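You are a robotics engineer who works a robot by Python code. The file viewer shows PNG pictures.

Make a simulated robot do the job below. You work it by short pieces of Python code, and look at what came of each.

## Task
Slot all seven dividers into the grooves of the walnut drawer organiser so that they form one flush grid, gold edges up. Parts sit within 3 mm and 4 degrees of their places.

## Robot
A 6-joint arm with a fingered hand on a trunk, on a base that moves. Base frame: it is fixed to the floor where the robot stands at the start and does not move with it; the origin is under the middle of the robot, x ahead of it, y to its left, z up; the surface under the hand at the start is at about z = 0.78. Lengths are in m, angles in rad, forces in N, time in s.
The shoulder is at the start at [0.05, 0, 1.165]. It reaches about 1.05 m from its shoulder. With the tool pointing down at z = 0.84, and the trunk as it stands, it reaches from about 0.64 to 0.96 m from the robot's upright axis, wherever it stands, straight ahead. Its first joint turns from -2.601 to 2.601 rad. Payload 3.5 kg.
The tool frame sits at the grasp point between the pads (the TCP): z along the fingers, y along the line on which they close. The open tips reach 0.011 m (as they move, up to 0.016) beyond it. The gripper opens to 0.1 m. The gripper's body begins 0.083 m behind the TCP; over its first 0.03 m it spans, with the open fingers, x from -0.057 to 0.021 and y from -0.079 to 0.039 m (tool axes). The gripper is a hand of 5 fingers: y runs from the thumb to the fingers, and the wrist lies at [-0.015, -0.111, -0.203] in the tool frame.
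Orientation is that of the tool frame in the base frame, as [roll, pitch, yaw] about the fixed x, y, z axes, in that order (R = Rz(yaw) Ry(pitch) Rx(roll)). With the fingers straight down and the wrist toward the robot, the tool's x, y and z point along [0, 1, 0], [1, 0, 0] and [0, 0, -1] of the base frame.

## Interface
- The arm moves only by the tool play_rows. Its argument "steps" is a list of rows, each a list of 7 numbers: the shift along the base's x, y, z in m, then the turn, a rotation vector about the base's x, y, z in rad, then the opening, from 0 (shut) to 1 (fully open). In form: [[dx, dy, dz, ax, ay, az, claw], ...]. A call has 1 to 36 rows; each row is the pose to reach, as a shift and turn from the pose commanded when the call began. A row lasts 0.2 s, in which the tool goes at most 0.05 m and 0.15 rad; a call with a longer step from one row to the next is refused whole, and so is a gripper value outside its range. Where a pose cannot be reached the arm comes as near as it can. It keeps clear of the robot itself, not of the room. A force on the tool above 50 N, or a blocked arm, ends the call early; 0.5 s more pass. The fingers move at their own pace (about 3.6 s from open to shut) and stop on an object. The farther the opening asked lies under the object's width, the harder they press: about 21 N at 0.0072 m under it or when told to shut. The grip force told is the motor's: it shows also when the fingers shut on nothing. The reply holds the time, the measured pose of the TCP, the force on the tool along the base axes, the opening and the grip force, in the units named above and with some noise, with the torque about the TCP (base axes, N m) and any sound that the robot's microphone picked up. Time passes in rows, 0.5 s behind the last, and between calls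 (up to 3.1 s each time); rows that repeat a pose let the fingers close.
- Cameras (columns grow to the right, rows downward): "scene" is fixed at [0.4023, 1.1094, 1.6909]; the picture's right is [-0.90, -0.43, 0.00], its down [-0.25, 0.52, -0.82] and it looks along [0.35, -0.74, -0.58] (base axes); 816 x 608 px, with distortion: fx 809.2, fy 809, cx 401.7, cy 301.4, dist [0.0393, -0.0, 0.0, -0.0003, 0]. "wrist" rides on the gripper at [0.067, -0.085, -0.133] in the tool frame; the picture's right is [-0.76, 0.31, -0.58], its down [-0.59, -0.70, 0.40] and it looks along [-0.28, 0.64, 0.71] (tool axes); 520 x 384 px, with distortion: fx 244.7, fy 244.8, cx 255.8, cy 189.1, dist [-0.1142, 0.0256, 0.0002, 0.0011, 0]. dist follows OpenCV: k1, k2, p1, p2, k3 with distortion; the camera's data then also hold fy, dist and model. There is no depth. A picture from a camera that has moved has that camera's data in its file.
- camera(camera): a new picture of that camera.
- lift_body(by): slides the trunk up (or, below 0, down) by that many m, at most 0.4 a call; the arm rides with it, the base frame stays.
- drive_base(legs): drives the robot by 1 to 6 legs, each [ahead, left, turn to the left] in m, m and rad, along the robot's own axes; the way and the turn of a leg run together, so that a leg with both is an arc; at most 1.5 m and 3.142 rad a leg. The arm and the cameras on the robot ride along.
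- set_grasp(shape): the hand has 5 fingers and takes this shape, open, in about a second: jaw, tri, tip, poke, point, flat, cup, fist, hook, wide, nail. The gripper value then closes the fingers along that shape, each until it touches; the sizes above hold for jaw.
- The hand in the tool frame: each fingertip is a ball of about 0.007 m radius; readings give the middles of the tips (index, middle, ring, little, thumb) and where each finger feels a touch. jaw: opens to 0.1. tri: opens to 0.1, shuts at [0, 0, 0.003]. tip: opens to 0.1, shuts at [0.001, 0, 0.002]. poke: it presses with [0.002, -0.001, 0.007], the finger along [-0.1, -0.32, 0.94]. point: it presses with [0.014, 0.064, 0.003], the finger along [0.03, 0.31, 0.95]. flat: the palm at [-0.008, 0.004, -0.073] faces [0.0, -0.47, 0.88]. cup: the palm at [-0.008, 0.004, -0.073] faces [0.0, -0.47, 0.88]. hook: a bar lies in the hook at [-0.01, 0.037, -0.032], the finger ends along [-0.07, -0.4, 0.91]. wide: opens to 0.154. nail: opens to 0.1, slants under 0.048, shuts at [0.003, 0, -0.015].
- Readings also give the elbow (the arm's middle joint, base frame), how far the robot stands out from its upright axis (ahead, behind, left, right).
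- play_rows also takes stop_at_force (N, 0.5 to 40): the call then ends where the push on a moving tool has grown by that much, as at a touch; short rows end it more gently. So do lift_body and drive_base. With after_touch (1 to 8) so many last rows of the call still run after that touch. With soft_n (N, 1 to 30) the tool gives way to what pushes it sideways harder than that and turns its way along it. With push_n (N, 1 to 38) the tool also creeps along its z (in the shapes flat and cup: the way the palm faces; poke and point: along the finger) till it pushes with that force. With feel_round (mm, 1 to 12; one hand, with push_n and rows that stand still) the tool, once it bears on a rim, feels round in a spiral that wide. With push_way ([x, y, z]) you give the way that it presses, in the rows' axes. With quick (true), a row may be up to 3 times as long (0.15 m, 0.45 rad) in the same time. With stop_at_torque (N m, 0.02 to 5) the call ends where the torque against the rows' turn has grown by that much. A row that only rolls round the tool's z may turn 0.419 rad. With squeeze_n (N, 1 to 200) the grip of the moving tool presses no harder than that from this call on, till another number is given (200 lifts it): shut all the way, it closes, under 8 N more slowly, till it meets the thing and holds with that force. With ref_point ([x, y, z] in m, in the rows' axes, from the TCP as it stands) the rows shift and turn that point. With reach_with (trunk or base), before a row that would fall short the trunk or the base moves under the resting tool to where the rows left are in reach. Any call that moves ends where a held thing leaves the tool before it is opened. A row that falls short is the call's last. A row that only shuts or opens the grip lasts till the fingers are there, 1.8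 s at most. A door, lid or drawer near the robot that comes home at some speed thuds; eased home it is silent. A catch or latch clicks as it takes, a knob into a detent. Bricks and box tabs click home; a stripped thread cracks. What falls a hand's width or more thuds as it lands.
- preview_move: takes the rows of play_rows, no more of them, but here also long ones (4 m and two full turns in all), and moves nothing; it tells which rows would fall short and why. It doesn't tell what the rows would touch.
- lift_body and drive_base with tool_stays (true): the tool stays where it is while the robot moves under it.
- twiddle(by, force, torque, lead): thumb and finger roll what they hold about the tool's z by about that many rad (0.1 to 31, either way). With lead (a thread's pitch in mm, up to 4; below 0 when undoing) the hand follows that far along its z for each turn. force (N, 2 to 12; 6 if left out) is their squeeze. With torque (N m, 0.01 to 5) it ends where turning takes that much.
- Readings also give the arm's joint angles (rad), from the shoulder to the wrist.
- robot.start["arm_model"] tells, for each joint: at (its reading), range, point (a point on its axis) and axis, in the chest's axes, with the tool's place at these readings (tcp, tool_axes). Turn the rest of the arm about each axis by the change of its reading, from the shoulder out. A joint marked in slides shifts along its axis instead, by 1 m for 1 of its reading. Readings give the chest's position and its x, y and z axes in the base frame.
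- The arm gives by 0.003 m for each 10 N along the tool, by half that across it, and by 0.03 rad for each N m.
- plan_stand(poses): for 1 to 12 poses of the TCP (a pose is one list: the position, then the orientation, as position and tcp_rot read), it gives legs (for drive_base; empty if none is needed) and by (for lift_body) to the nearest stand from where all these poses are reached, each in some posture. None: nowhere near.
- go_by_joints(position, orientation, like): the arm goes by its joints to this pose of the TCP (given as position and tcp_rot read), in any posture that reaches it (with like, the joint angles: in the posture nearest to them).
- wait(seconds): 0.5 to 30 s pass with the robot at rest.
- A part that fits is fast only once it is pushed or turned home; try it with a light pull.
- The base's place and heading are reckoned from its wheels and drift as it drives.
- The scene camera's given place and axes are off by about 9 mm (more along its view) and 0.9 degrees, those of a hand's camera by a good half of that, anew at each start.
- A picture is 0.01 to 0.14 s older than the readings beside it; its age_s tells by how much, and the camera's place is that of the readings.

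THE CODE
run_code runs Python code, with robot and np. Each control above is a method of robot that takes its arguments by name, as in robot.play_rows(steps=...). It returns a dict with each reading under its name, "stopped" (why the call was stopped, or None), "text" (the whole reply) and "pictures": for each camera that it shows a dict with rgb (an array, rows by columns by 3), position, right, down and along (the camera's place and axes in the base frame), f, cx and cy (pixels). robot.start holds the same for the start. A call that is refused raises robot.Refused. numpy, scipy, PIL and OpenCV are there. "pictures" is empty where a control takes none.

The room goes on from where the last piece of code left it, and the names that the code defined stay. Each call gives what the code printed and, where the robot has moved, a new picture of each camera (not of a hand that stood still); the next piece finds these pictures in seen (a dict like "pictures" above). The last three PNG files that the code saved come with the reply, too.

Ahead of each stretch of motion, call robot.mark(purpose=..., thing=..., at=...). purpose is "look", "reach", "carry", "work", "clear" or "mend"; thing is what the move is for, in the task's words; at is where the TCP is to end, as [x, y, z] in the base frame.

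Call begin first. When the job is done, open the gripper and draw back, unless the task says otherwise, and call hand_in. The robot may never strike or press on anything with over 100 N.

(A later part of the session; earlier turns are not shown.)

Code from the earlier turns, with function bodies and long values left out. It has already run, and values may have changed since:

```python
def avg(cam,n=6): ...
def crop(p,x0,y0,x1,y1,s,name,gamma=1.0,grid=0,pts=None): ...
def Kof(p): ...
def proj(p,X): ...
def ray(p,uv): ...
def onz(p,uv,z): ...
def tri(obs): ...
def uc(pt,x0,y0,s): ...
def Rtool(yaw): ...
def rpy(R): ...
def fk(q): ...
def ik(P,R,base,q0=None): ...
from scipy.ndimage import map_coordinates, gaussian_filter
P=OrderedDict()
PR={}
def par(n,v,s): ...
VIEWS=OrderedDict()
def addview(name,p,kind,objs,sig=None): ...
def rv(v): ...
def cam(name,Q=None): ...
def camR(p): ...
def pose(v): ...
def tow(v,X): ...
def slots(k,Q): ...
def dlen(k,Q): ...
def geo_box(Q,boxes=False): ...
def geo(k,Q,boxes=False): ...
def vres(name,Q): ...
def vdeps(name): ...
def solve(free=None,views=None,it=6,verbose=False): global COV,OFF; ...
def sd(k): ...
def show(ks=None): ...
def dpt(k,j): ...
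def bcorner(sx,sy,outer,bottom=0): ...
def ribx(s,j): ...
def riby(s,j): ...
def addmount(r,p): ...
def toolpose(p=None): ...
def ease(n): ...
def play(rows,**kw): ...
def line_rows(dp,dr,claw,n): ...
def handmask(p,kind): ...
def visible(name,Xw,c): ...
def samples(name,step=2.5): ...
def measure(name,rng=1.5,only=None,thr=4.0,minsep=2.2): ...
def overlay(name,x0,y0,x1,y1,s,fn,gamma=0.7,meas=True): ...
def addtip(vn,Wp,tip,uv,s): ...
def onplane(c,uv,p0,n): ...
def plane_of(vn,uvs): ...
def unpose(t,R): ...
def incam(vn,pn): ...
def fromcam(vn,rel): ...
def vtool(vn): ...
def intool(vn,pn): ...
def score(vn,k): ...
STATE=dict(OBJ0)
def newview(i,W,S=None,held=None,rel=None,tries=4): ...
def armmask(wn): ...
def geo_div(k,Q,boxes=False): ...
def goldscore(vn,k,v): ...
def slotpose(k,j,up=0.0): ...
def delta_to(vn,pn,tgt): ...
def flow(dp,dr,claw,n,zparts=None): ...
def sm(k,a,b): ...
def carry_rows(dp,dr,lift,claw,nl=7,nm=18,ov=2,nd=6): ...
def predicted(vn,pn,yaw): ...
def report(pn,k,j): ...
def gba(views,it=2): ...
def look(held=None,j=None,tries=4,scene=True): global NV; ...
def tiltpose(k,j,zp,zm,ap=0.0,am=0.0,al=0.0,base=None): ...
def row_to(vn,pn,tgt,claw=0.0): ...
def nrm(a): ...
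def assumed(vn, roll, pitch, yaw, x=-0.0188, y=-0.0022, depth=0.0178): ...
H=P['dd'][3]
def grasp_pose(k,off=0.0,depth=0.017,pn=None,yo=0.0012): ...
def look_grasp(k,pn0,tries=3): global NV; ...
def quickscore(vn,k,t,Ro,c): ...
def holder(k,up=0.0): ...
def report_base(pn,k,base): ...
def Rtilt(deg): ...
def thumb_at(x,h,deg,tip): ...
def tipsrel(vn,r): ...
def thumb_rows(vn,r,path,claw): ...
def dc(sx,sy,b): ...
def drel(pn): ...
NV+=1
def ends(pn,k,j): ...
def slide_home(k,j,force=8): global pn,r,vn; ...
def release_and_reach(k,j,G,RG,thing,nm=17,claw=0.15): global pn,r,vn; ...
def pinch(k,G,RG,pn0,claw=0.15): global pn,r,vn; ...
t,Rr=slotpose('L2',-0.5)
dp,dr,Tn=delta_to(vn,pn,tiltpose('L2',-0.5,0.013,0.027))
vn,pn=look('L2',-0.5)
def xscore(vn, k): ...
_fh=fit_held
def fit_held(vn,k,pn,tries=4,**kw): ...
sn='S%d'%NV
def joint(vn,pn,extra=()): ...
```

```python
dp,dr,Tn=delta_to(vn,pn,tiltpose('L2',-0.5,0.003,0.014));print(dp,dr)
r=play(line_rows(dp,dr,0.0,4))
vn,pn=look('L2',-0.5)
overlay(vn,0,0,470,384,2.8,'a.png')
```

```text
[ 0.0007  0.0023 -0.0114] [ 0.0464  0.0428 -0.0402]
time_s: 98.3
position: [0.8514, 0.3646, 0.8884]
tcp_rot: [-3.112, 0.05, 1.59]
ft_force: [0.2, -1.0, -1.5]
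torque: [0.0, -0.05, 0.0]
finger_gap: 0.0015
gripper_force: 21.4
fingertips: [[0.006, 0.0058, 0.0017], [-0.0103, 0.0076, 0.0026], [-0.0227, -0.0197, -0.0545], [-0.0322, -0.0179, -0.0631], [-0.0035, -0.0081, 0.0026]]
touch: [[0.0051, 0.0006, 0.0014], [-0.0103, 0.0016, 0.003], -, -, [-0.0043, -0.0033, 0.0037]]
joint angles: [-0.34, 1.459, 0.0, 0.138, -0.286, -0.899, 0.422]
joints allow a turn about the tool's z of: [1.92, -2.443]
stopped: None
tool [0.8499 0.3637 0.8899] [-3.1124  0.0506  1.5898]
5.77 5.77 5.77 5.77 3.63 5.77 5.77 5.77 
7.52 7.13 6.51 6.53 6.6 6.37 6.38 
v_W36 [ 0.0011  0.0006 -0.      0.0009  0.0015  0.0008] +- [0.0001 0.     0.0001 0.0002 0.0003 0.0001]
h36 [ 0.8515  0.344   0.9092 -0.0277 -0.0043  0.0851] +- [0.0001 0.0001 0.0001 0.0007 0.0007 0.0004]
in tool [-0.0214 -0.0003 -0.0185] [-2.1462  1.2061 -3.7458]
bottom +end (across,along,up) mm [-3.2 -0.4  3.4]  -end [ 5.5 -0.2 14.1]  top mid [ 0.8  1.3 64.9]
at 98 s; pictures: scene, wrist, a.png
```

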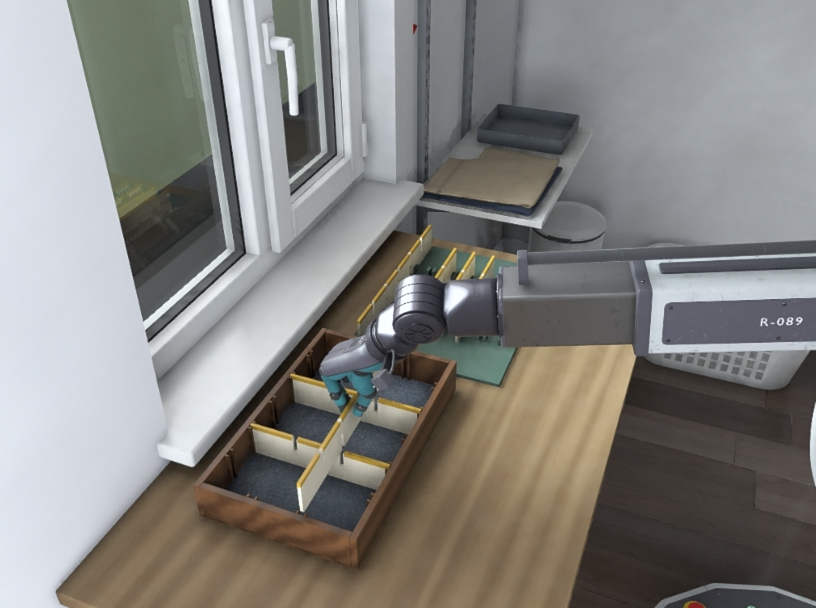

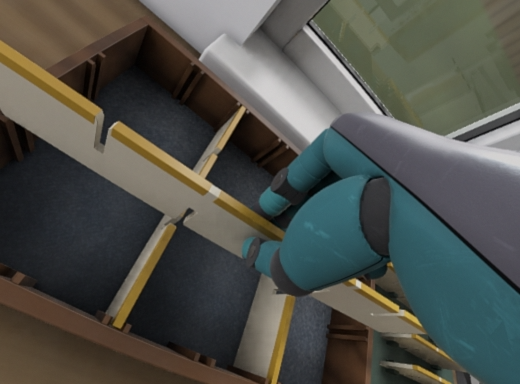

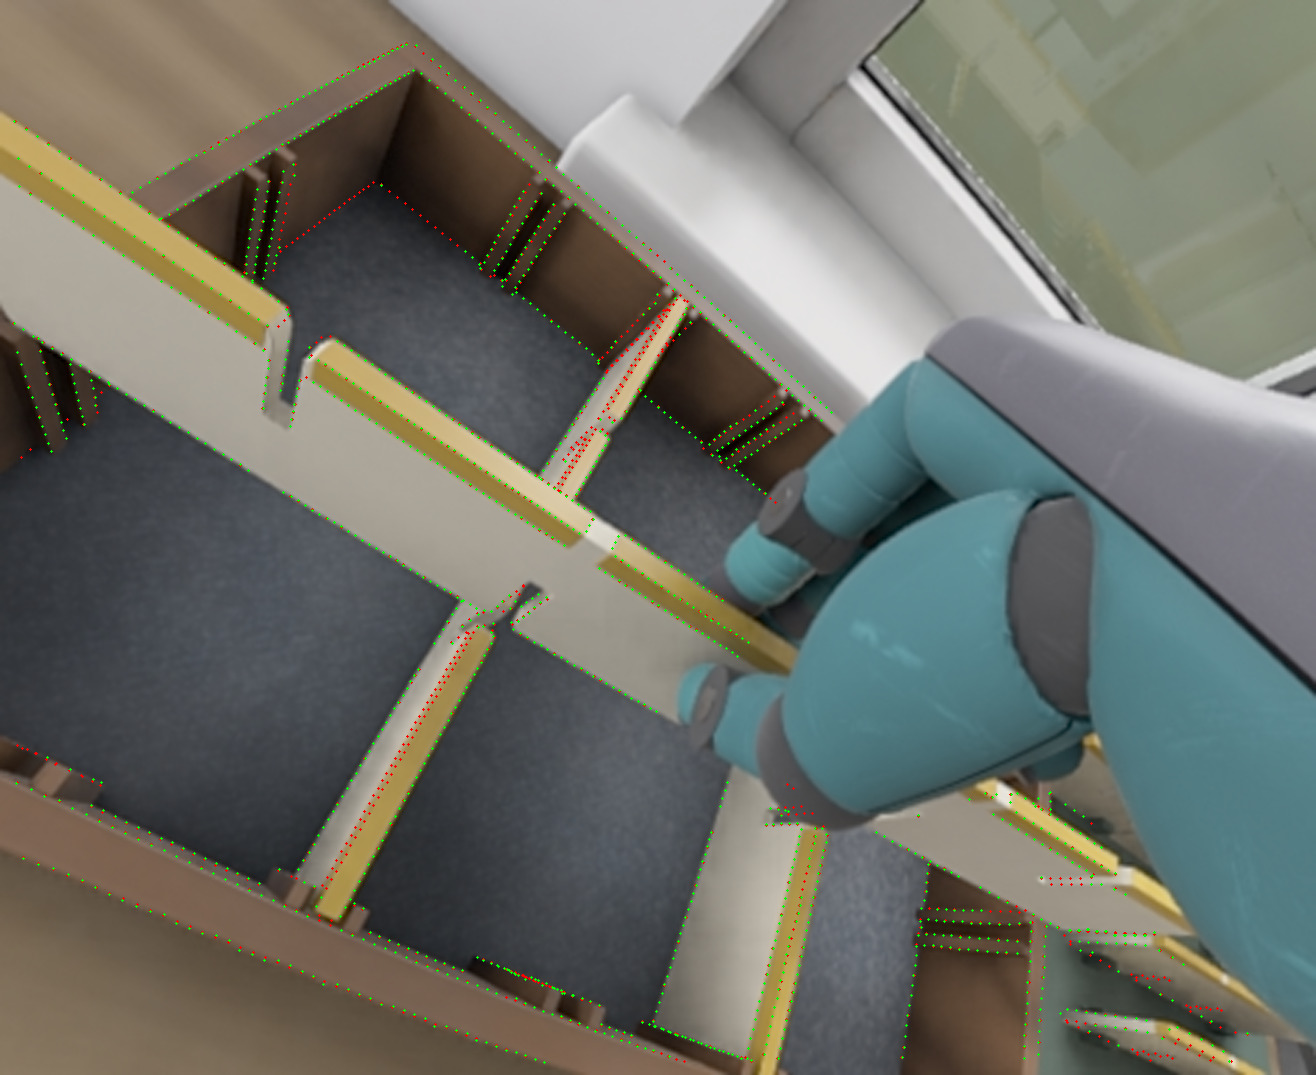

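```python
rows=[row_to(vn,pn,tiltpose('L2',-0.5,a,b,0.0005,-0.0005,-0.0002)) for a,b in[(0.002,0.012),(-0.002,0.010),(-0.0065,0.007)]]
r=play(rows)
vn,pn=look('L2',-0.5)
overlay(vn,0,0,470,384,2.8,'a.png')
```

```text
time_s: 99.4
position: [0.8498, 0.3638, 0.8814]
tcp_rot: [-3.105, 0.055, 1.562]
ft_force: [0.4, 0.3, -0.8]
torque: [0.03, 0.05, 0.02]
finger_gap: 0.0
gripper_force: 20.9
fingertips: [[0.0075, 0.0022, 0.0013], [-0.0097, 0.01, 0.005], [-0.0227, -0.0197, -0.0545], [-0.0322, -0.0179, -0.0631], [-0.0099, -0.0055, 0.0002]]
touch: [[0.0049, -0.0019, -0.0002], [-0.0117, 0.0059, 0.0039], -, -, [-0.0085, -0.0006, 0.0015]]
joint angles: [-0.346, 1.447, 0.0, 0.14, -0.314, -0.906, 0.466]
joints allow a turn about the tool's z of: [1.92, -2.443]
stopped: None
tool [0.8498 0.3642 0.8802] [-3.1041  0.0551  1.5614]
1.15 1.25 1.24 1.27 1.25 1.23 1.3 1.31 
2.01 1.97 1.99 1.96 1.97 1.96 2.16 
v_W37 [ 0.0003  0.      0.0011 -0.0007  0.0012  0.0015] +- [0.0001 0.     0.0001 0.0002 0.0003 0.0001]
h37 [0.8424 0.3516 0.9122 0.0378 0.0423 0.0796] +- [0.0001 0.0001 0.0002 0.0015 0.0022 0.0008]
in tool [-0.0145 -0.0087 -0.0299] [ 0.1532  5.1486 -5.1746]
bottom +end (across,along,up) mm [-13.3  11.3  18.6]  -end [-6.9 11.6  5.1]  top mid [-7.7  9.5 67.9]
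at 99 s; pictures: scene, wrist, a.png
```

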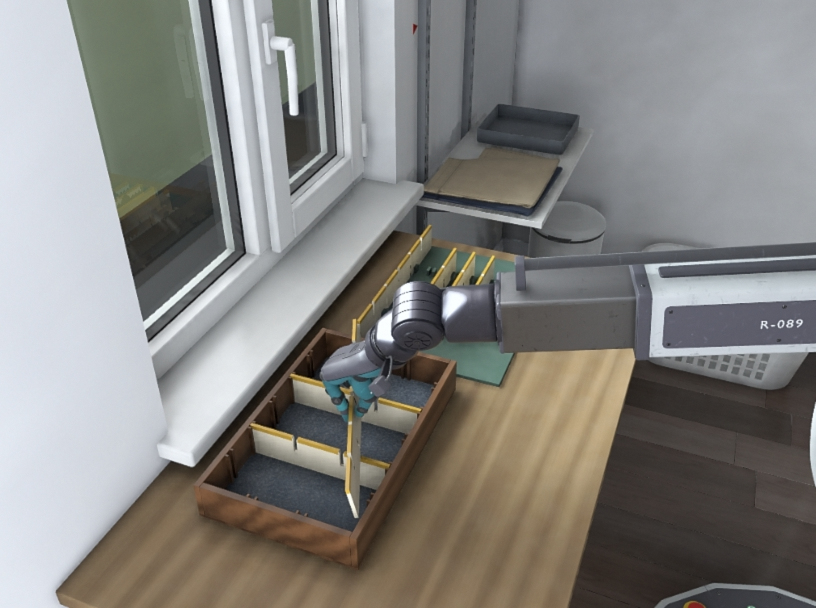

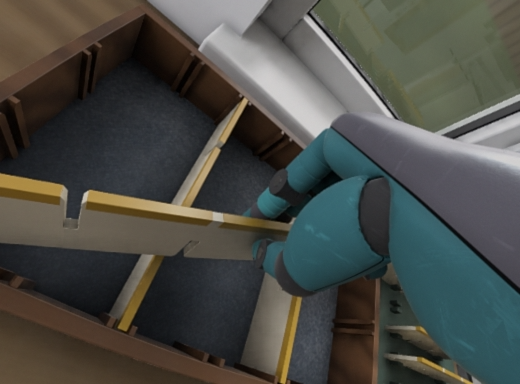

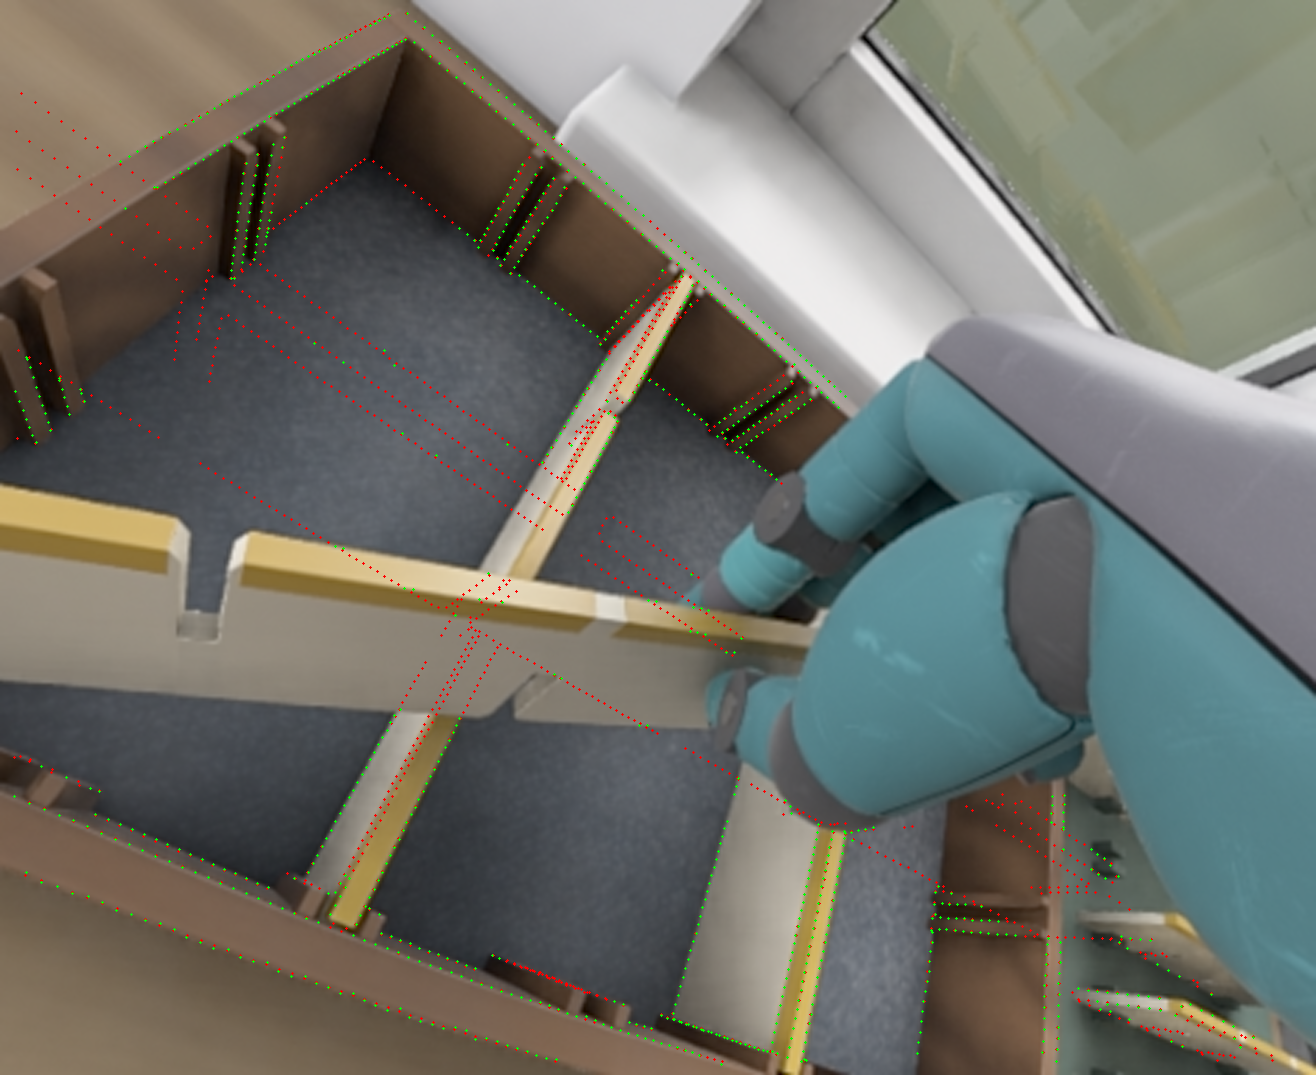

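```python
sn='S%d'%NV
def lp(x,y,z): return lambda Q:np.array([x*Q['dd'][2]/2,y,z])
py=P['bd'][10]
VIEWS[vn]['ed']=[e for e in VIEWS[vn]['ed'] if e[0]!='L2']
VIEWS[vn]['pts']=[('L2',lp(0,py,0),uc((611,607),0,0,2.8),1),('L2',lp(0,2*py,-H/2),uc((199,625),0,0,2.8),1),('L2',lp(-1,py-0.0045,-H),uc((515,719),0,0,2.8),1),('L2',lp(-1,2*py-0.0045,0),uc((247,563),0,0,2.8),1)]
VIEWS[sn]['pts']=[('L2',lp(0,-0.185,0),np.array([355.,320.]),2),('L2',lp(0,0.185,-H),np.array([356.,516.]),2)]
PR[pn]=(P[pn].copy(),np.ones(6))
solve([pn],[vn,sn],it=60)
for rng in (3,2,1.2):
    measure(vn,rng);solve([pn,'v_'+vn],[vn])
report(pn,'L2',-0.5);print(*intool(vn,pn));print(VIEWS[vn]['p']['age_s'],VIEWS[sn]['p']['age_s'])
overlay(vn,0,0,470,384,2.8,'a.png');overlay(sn,290,300,420,530,5,'b.png')
```

```text
bottom +end (across,along,up) mm [-72.  -19.9   0.3]  -end [76.5 11.2  1.1]  top mid [11.9  0.  55.8]
[-0.0218  0.0121 -0.0181] [  7.7492  -0.0772 -27.8119]
0.042 0.032
at 99 s; pictures: a.png, b.png
```

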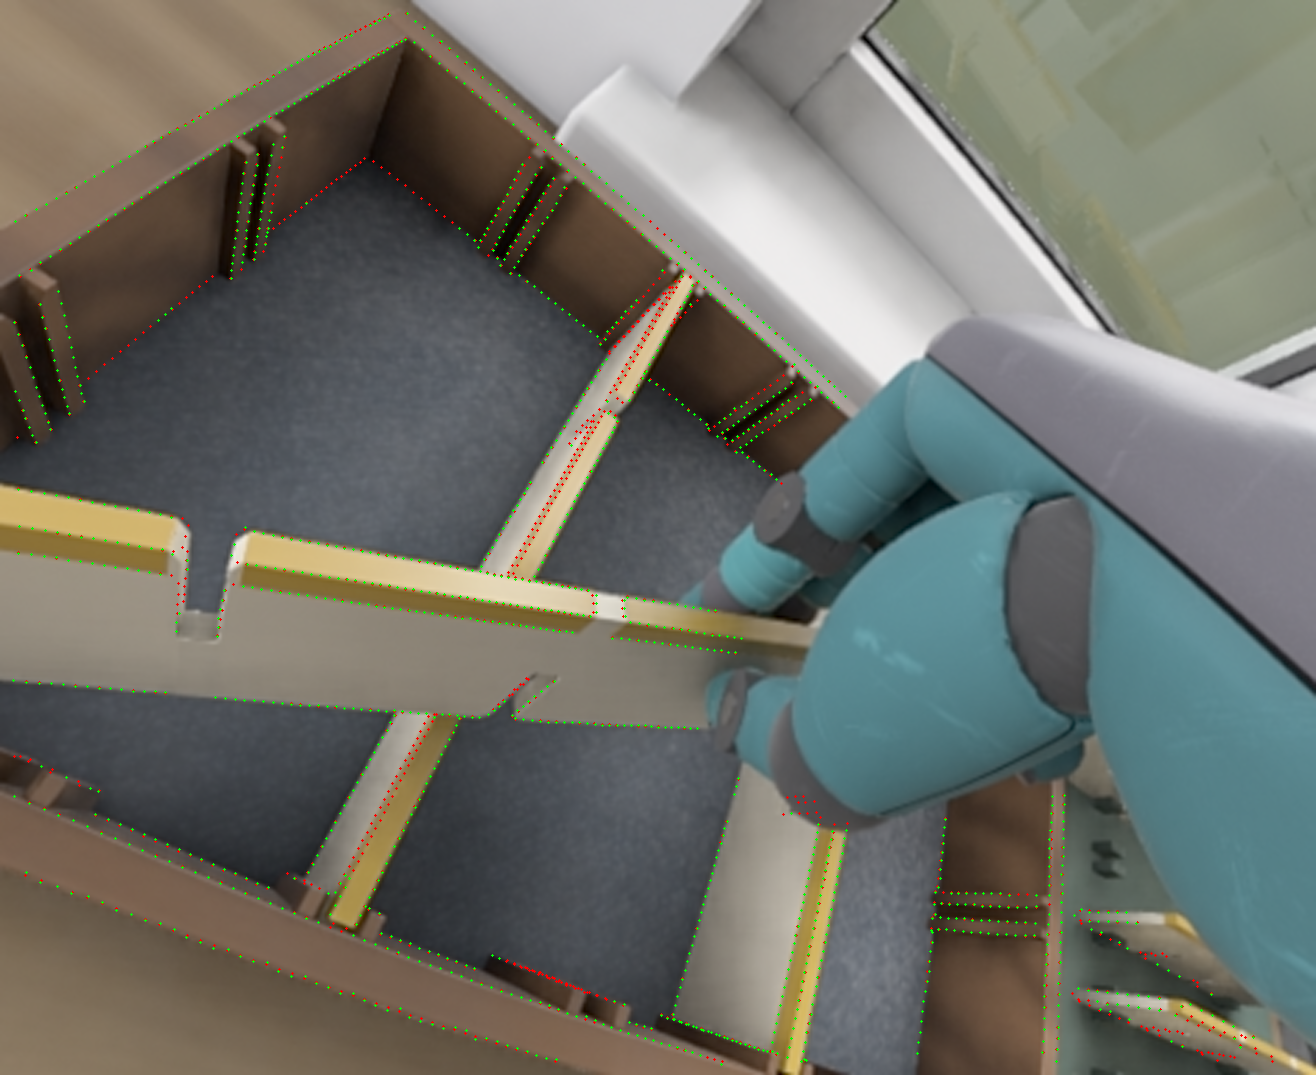

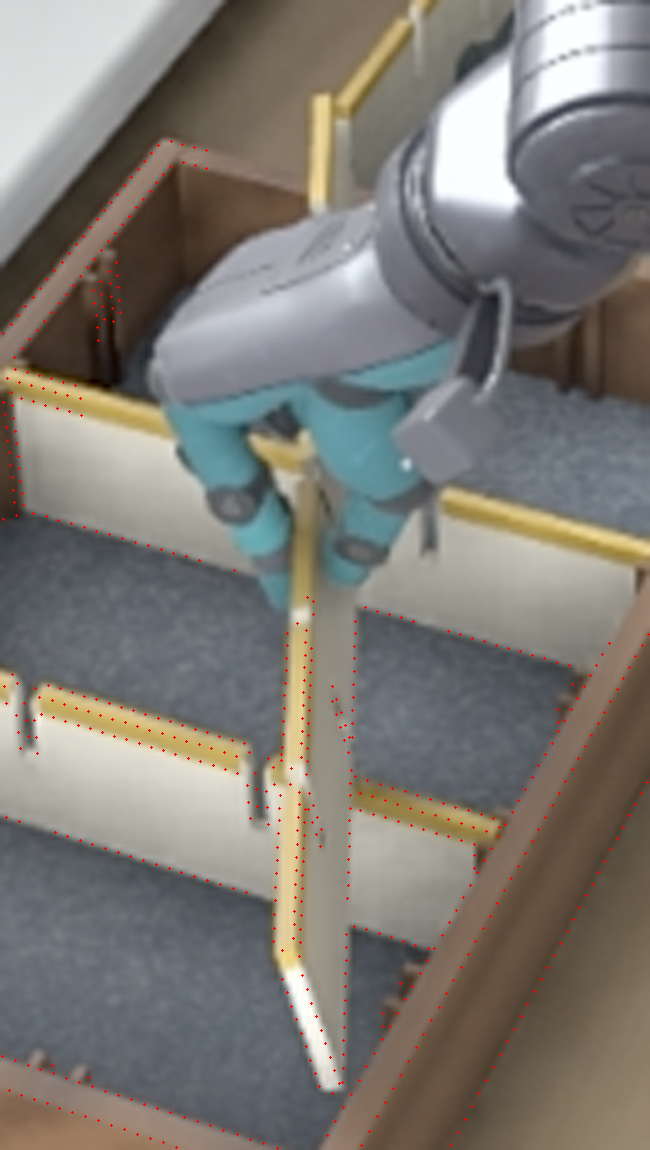

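```python
robot.mark(purpose='mend',thing='first long divider, turned in the fingers',at=[0.85,0.363,0.826])
r=play([[0,0,0,0,0,0,0.0]]*2,squeeze_n=6)
W=avg('wrist',6);S=avg('scene',2)
crop(W,0,0,470,384,2.8,'a.png',0.7)
```

```text
time_s: 100.3
position: [0.8495, 0.3632, 0.8804]
tcp_rot: [-3.105, 0.055, 1.563]
ft_force: [0.6, -2.7, 0.3]
mean force: [0.44, -0.91, -0.41]
torque: [-0.05, 0.02, 0.03]
finger_gap: 0.0006
gripper_force: 7.1
fingertips: [[0.0084, 0.0058, 0.0028], [-0.0078, 0.0079, 0.0046], [-0.0227, -0.0197, -0.0545], [-0.0322, -0.0179, -0.0631], [0.0002, -0.0086, 0.004]]
touch: [[0.007, 0.0011, 0.0025], [-0.0083, 0.0034, 0.0038], -, -, [0.0023, -0.0032, 0.0031]]
joint angles: [-0.346, 1.447, 0.0, 0.14, -0.312, -0.906, 0.463]
joints allow a turn about the tool's z of: [1.92, -2.443]
stopped: None
tool [0.8505 0.3638 0.8824] [-3.1036  0.0563  1.5651]
at 100 s; pictures: scene, wrist, a.png
```

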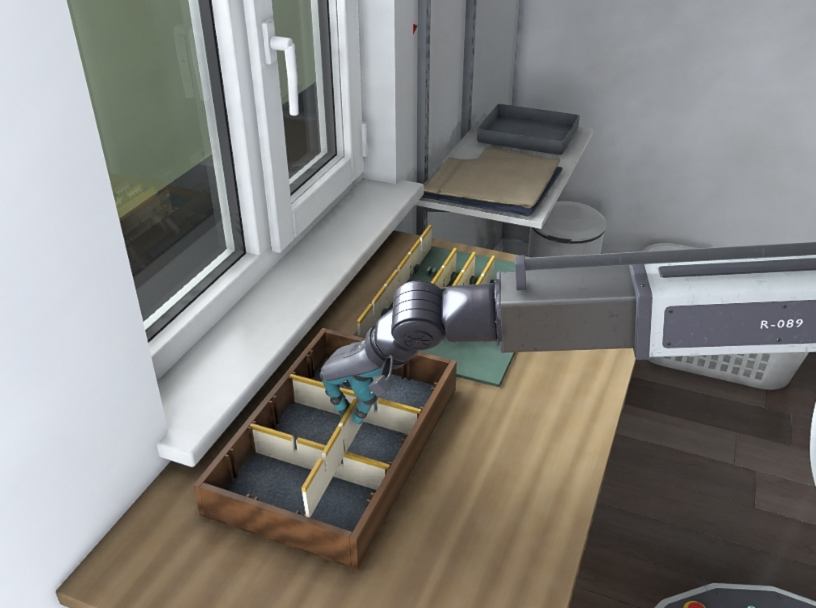

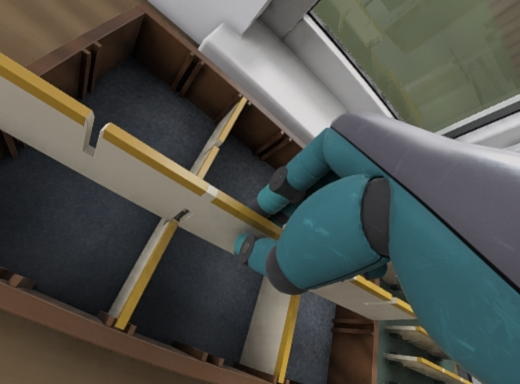

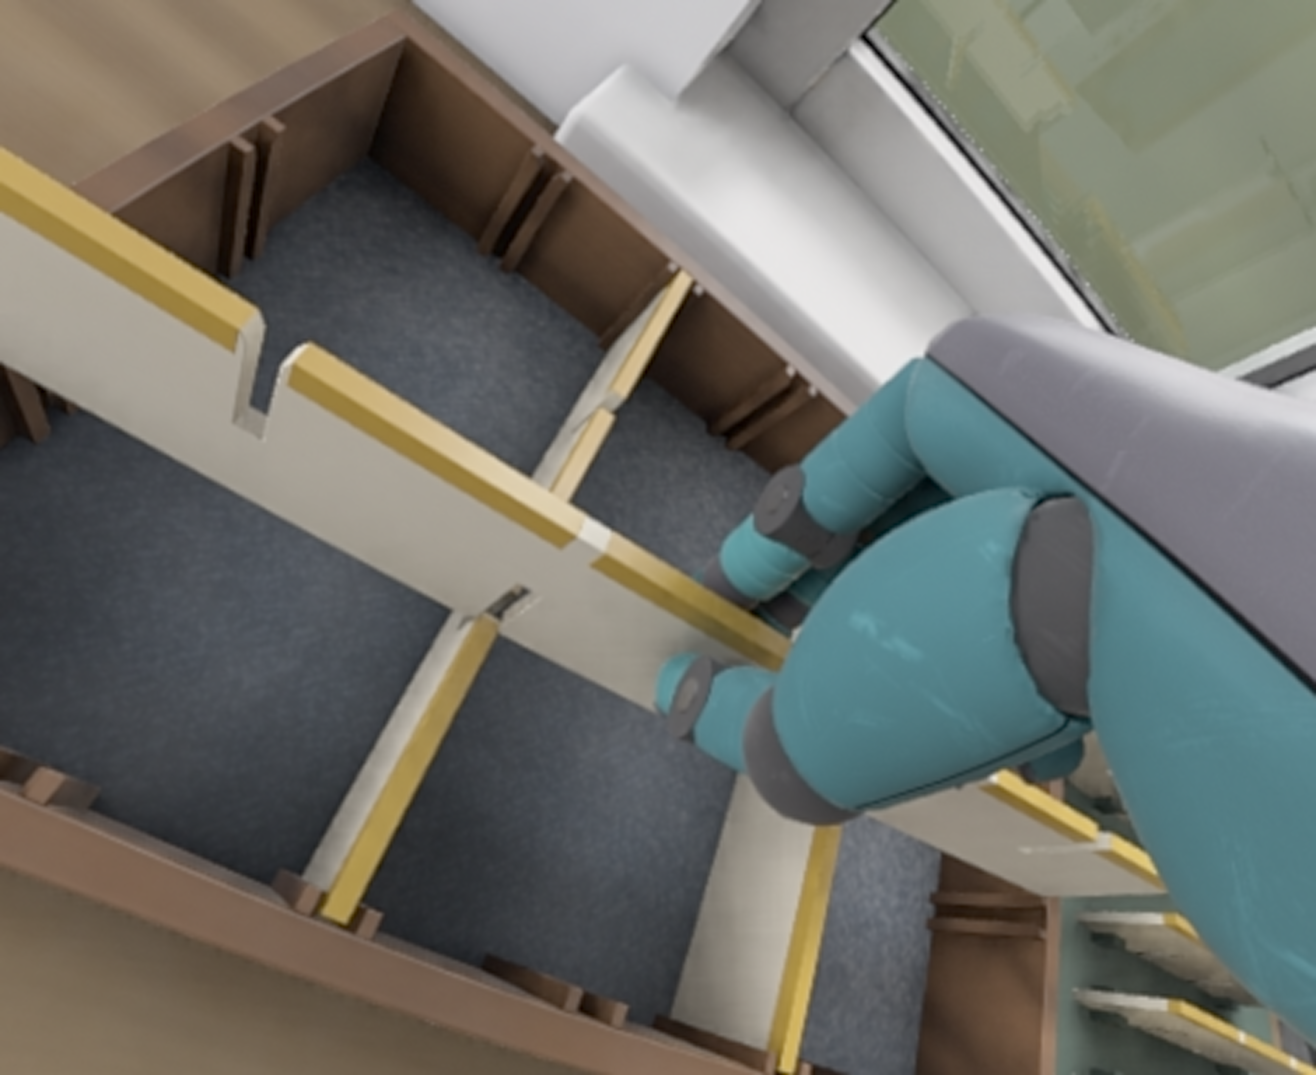

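```python
NV+=1
newview(NV,W,S,'L2',incam(vn,assumed(vn,0,2,-7,x=-0.018,y=0,depth=0.018)),4);vn,pn='W%d'%NV,'h%d'%NV;sn='S%d'%NV
report(pn,'L2',-0.5);print(VIEWS[vn]['p']['age_s'],VIEWS[sn]['p']['age_s'])
overlay(vn,0,0,470,384,2.8,'a.png');overlay(sn,270,380,400,530,8,'b.png')
```

```text
5.72 5.72 5.72 5.72 3.59 5.72 5.72 5.72 
7.48 7.06 6.55 6.58 6.55 6.57 6.3 
v_W38 [ 0.0003 -0.0014  0.0001  0.0041  0.0052  0.0004] +- [0.0001 0.     0.0001 0.0002 0.0003 0.0001]
h38 [0.8531 0.3443 0.8999 0.0035 0.0448 0.1206] +- [0.0001 0.0001 0.0001 0.0007 0.0007 0.0004]
in tool [-0.0195  0.0022 -0.0172] [-0.0848  2.8685 -7.3219]
bottom +end (across,along,up) mm [-10.9   1.1  -0. ]  -end [10.8  1.8 -0.9]  top mid [ 2.4  1.5 55.6]
0.044 0.067
at 100 s; pictures: a.png, b.png
```

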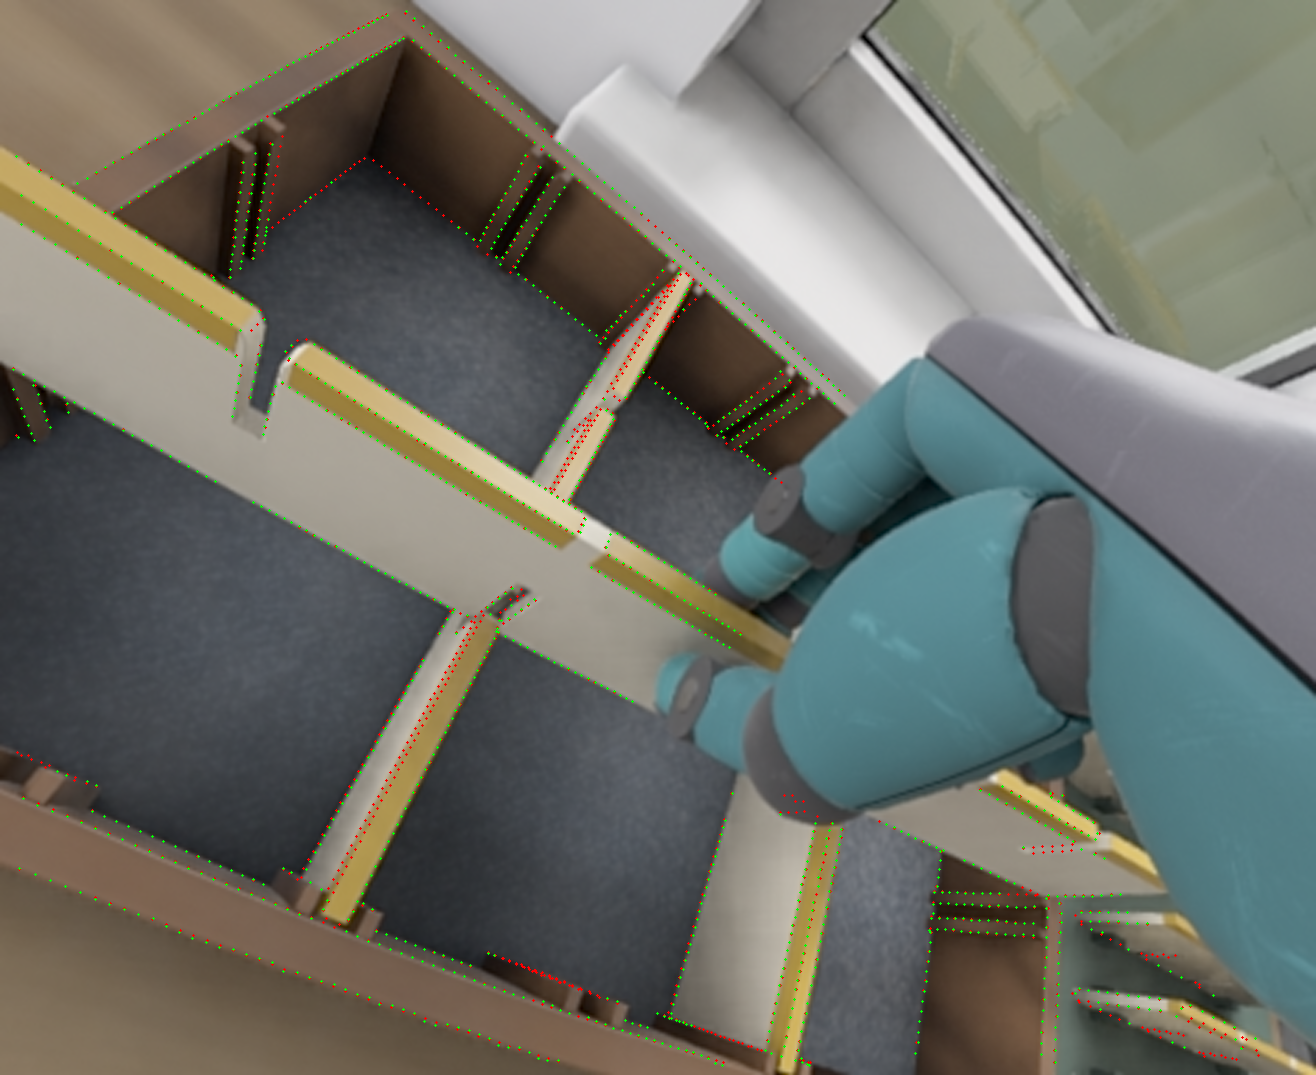

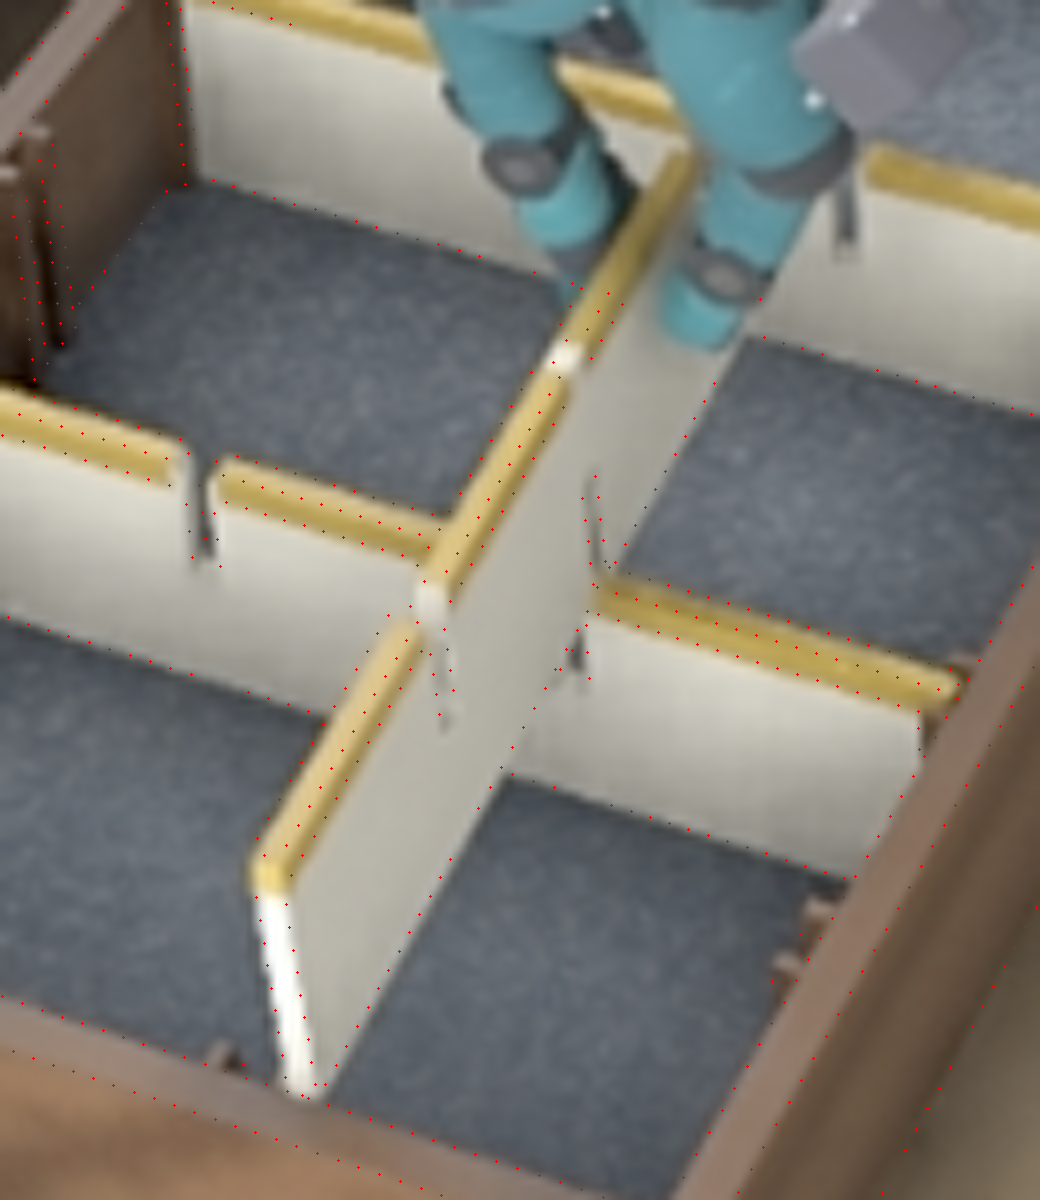

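```python
a=assumed(vn,-0.5,3.0,1.0,x=-0.0182,y=0.0,depth=0.0175)
rB=row_to(vn,a,tiltpose('L2',-0.5,0.003,0.004))
rA=list(np.array(rB)*np.array([.6,.6,0,.6,.6,.8,0]))
print(np.array([rA,rB]))
r=play([rA,rB])
def look_from(k,j,guess):
    global NV,vn,pn
    W=avg('wrist',6);S=avg('scene',2);NV+=1
    newview(NV,W,S,k,guess,4);vn,pn='W%d'%NV,'h%d'%NV;report(pn,k,j)
look_from('L2',-0.5,incam(vn,a))
overlay(vn,0,0,470,384,2.8,'a.png')
```

```text
[[-0.0003 -0.0011  0.     -0.0002 -0.0198  0.0689  0.    ]
 [-0.0006 -0.0019  0.0046 -0.0003 -0.0331  0.0861  0.    ]]
time_s: 101.2
position: [0.8491, 0.3631, 0.885]
tcp_rot: [-3.137, 0.055, 1.649]
ft_force: [-0.6, 0.1, -0.7]
torque: [0.03, 0.0, 0.02]
finger_gap: 0.0014
gripper_force: 6.0
fingertips: [[0.0079, 0.0082, 0.0024], [-0.0088, 0.0069, 0.0027], [-0.0227, -0.0197, -0.0545], [-0.0322, -0.0179, -0.0631], [0.0022, -0.0087, 0.0033]]
touch: [[0.0084, 0.0032, 0.0023], [-0.0079, 0.0016, 0.0027], -, -, [0.0018, -0.0029, 0.0027]]
joint angles: [-0.333, 1.447, 0.0, 0.131, -0.262, -0.85, 0.353]
joints allow a turn about the tool's z of: [2.094, -2.618]
stopped: None
tool [0.8498 0.3632 0.8853] [-3.1337  0.0566  1.6499]
1.9 6.08 6.08 6.08 3.85 6.08 6.08 6.08 
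7.92 7.67 7.92 7.08 6.58 6.66 6.46 
v_W39 [-0.0007  0.0001  0.0005  0.0005 -0.0011 -0.0008] +- [0.0001 0.     0.0001 0.0002 0.0003 0.0001]
h39 [ 0.8483  0.3445  0.9031  0.0277 -0.0065 -0.0043] +- [0.     0.     0.0001 0.0004 0.0006 0.0003]
in tool [-0.0195 -0.0024 -0.0163] [-0.6902  4.8064  4.7226]
bottom +end (across,along,up) mm [10.4  3.   7.7]  -end [-14.    4.   -2.2]  top mid [-2.3  2.  58.9]
at 101 s; pictures: scene, wrist, a.png
```

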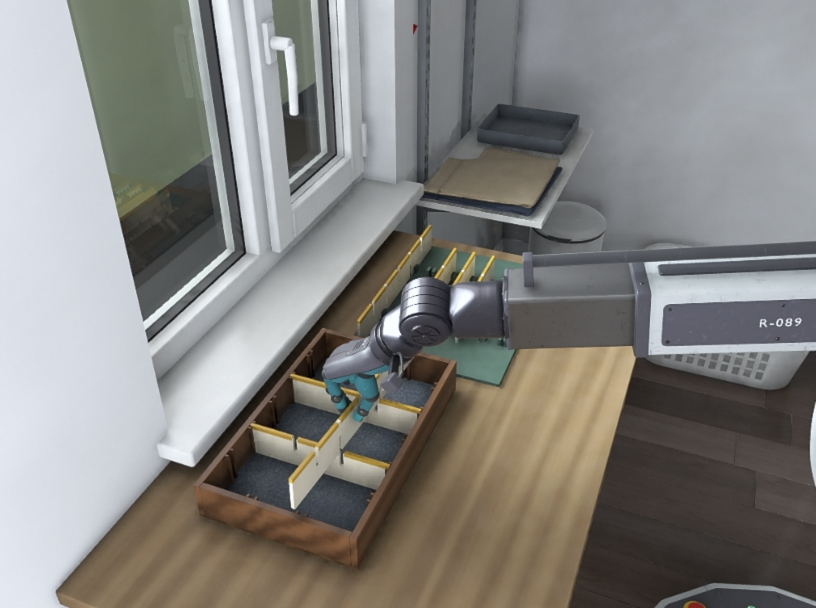

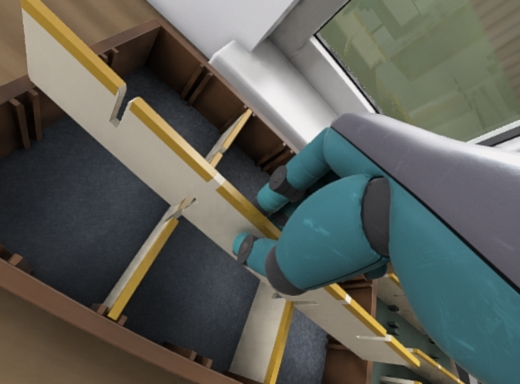

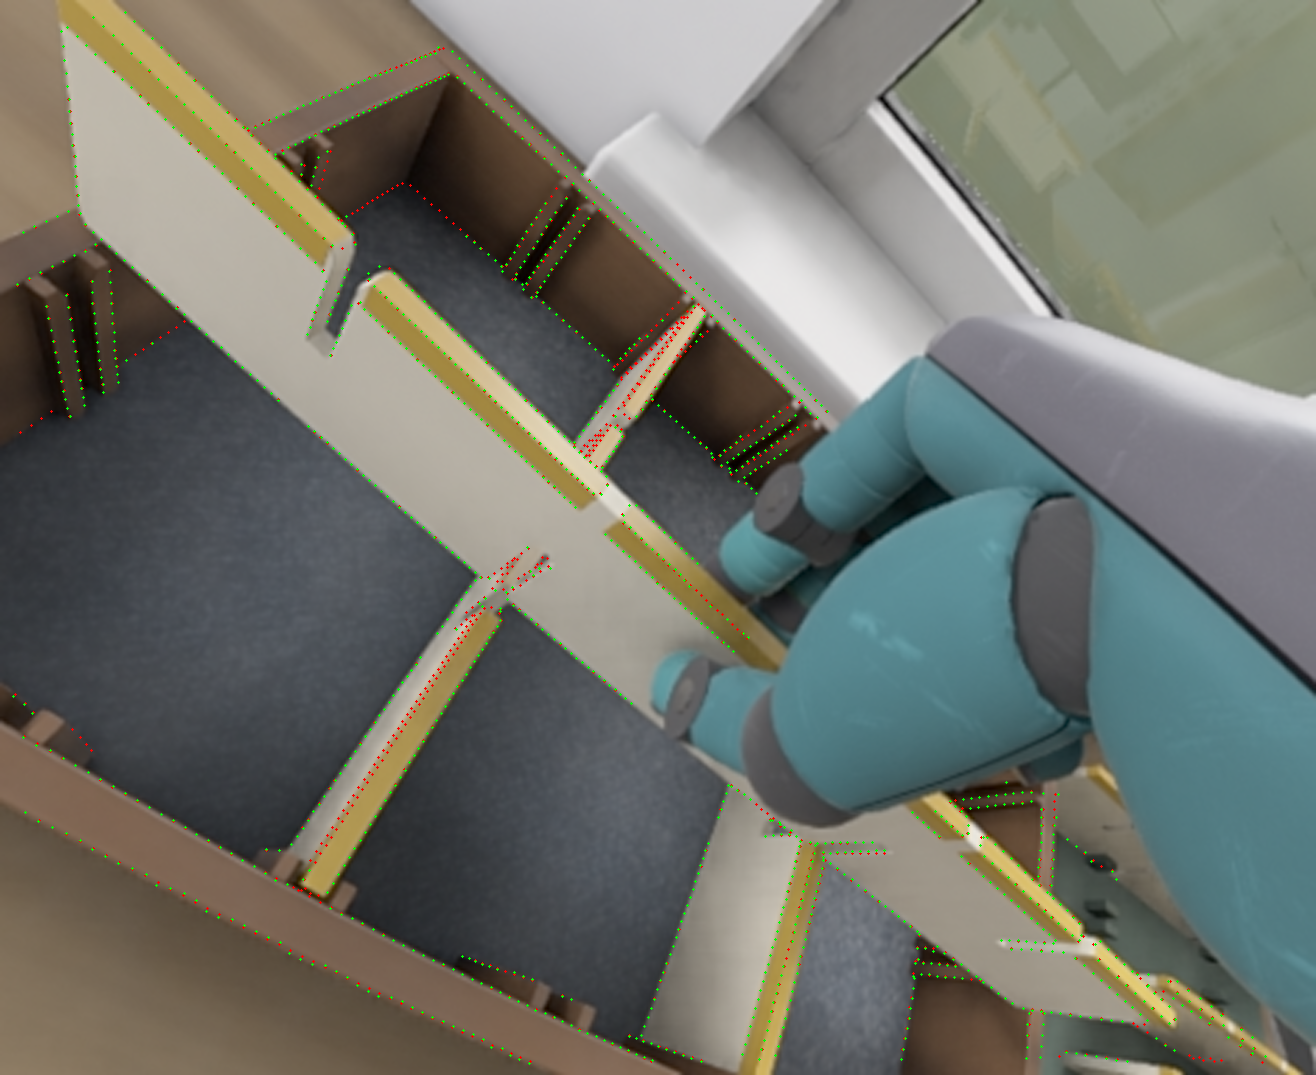

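```python
rows=[row_to(vn,pn,tiltpose('L2',-0.5,*a)) for a in[(0.003,0.005,0.008,-0.011,0.002),(0.002,0.005,0,0,0),(0.0015,0.003,0,0,0)]]
r=play(rows)
vn,pn=look('L2',-0.5)
overlay(vn,0,0,470,384,2.8,'a.png')
```

```text
time_s: 102.1
position: [0.8507, 0.3596, 0.8842]
tcp_rot: [-3.127, 0.088, 1.715]
ft_force: [-0.1, -1.1, -0.8]
torque: [-0.02, -0.01, -0.02]
finger_gap: 0.0002
gripper_force: 5.9
fingertips: [[0.0079, 0.0082, 0.0024], [-0.0079, 0.0073, 0.0027], [-0.0227, -0.0197, -0.0545], [-0.0322, -0.0179, -0.0631], [0.0021, -0.0082, 0.0033]]
touch: [[0.01, 0.0029, 0.0019], [-0.0079, 0.0013, 0.0032], -, -, [0.0003, -0.002, 0.0038]]
joint angles: [-0.326, 1.449, 0.0, 0.133, -0.239, -0.85, 0.262]
joints allow a turn about the tool's z of: [2.094, -2.443]
stopped: None
tool [0.8501 0.3604 0.8848] [-3.1264  0.088   1.7143]
2.28 6.12 6.12 6.12 3.94 6.12 6.12 6.12 
7.93 7.36 7.93 7.0 7.03 6.48 6.42 
v_W40 [ 0.0002  0.0002  0.0003 -0.      0.0013 -0.0004] +- [0.0001 0.     0.     0.0002 0.0003 0.0001]
h40 [0.8503 0.3419 0.9022 0.0096 0.0212 0.013 ] +- [0.     0.     0.0001 0.0004 0.0006 0.0003]
in tool [-0.0199 -0.0028 -0.0155] [0.5605 5.713  7.3603]
bottom +end (across,along,up) mm [ 7.4 -0.4  3.4]  -end [-10.6   0.    0.2]  top mid [-0.5 -0.7 57.9]
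at 102 s; pictures: scene, wrist, a.png
```

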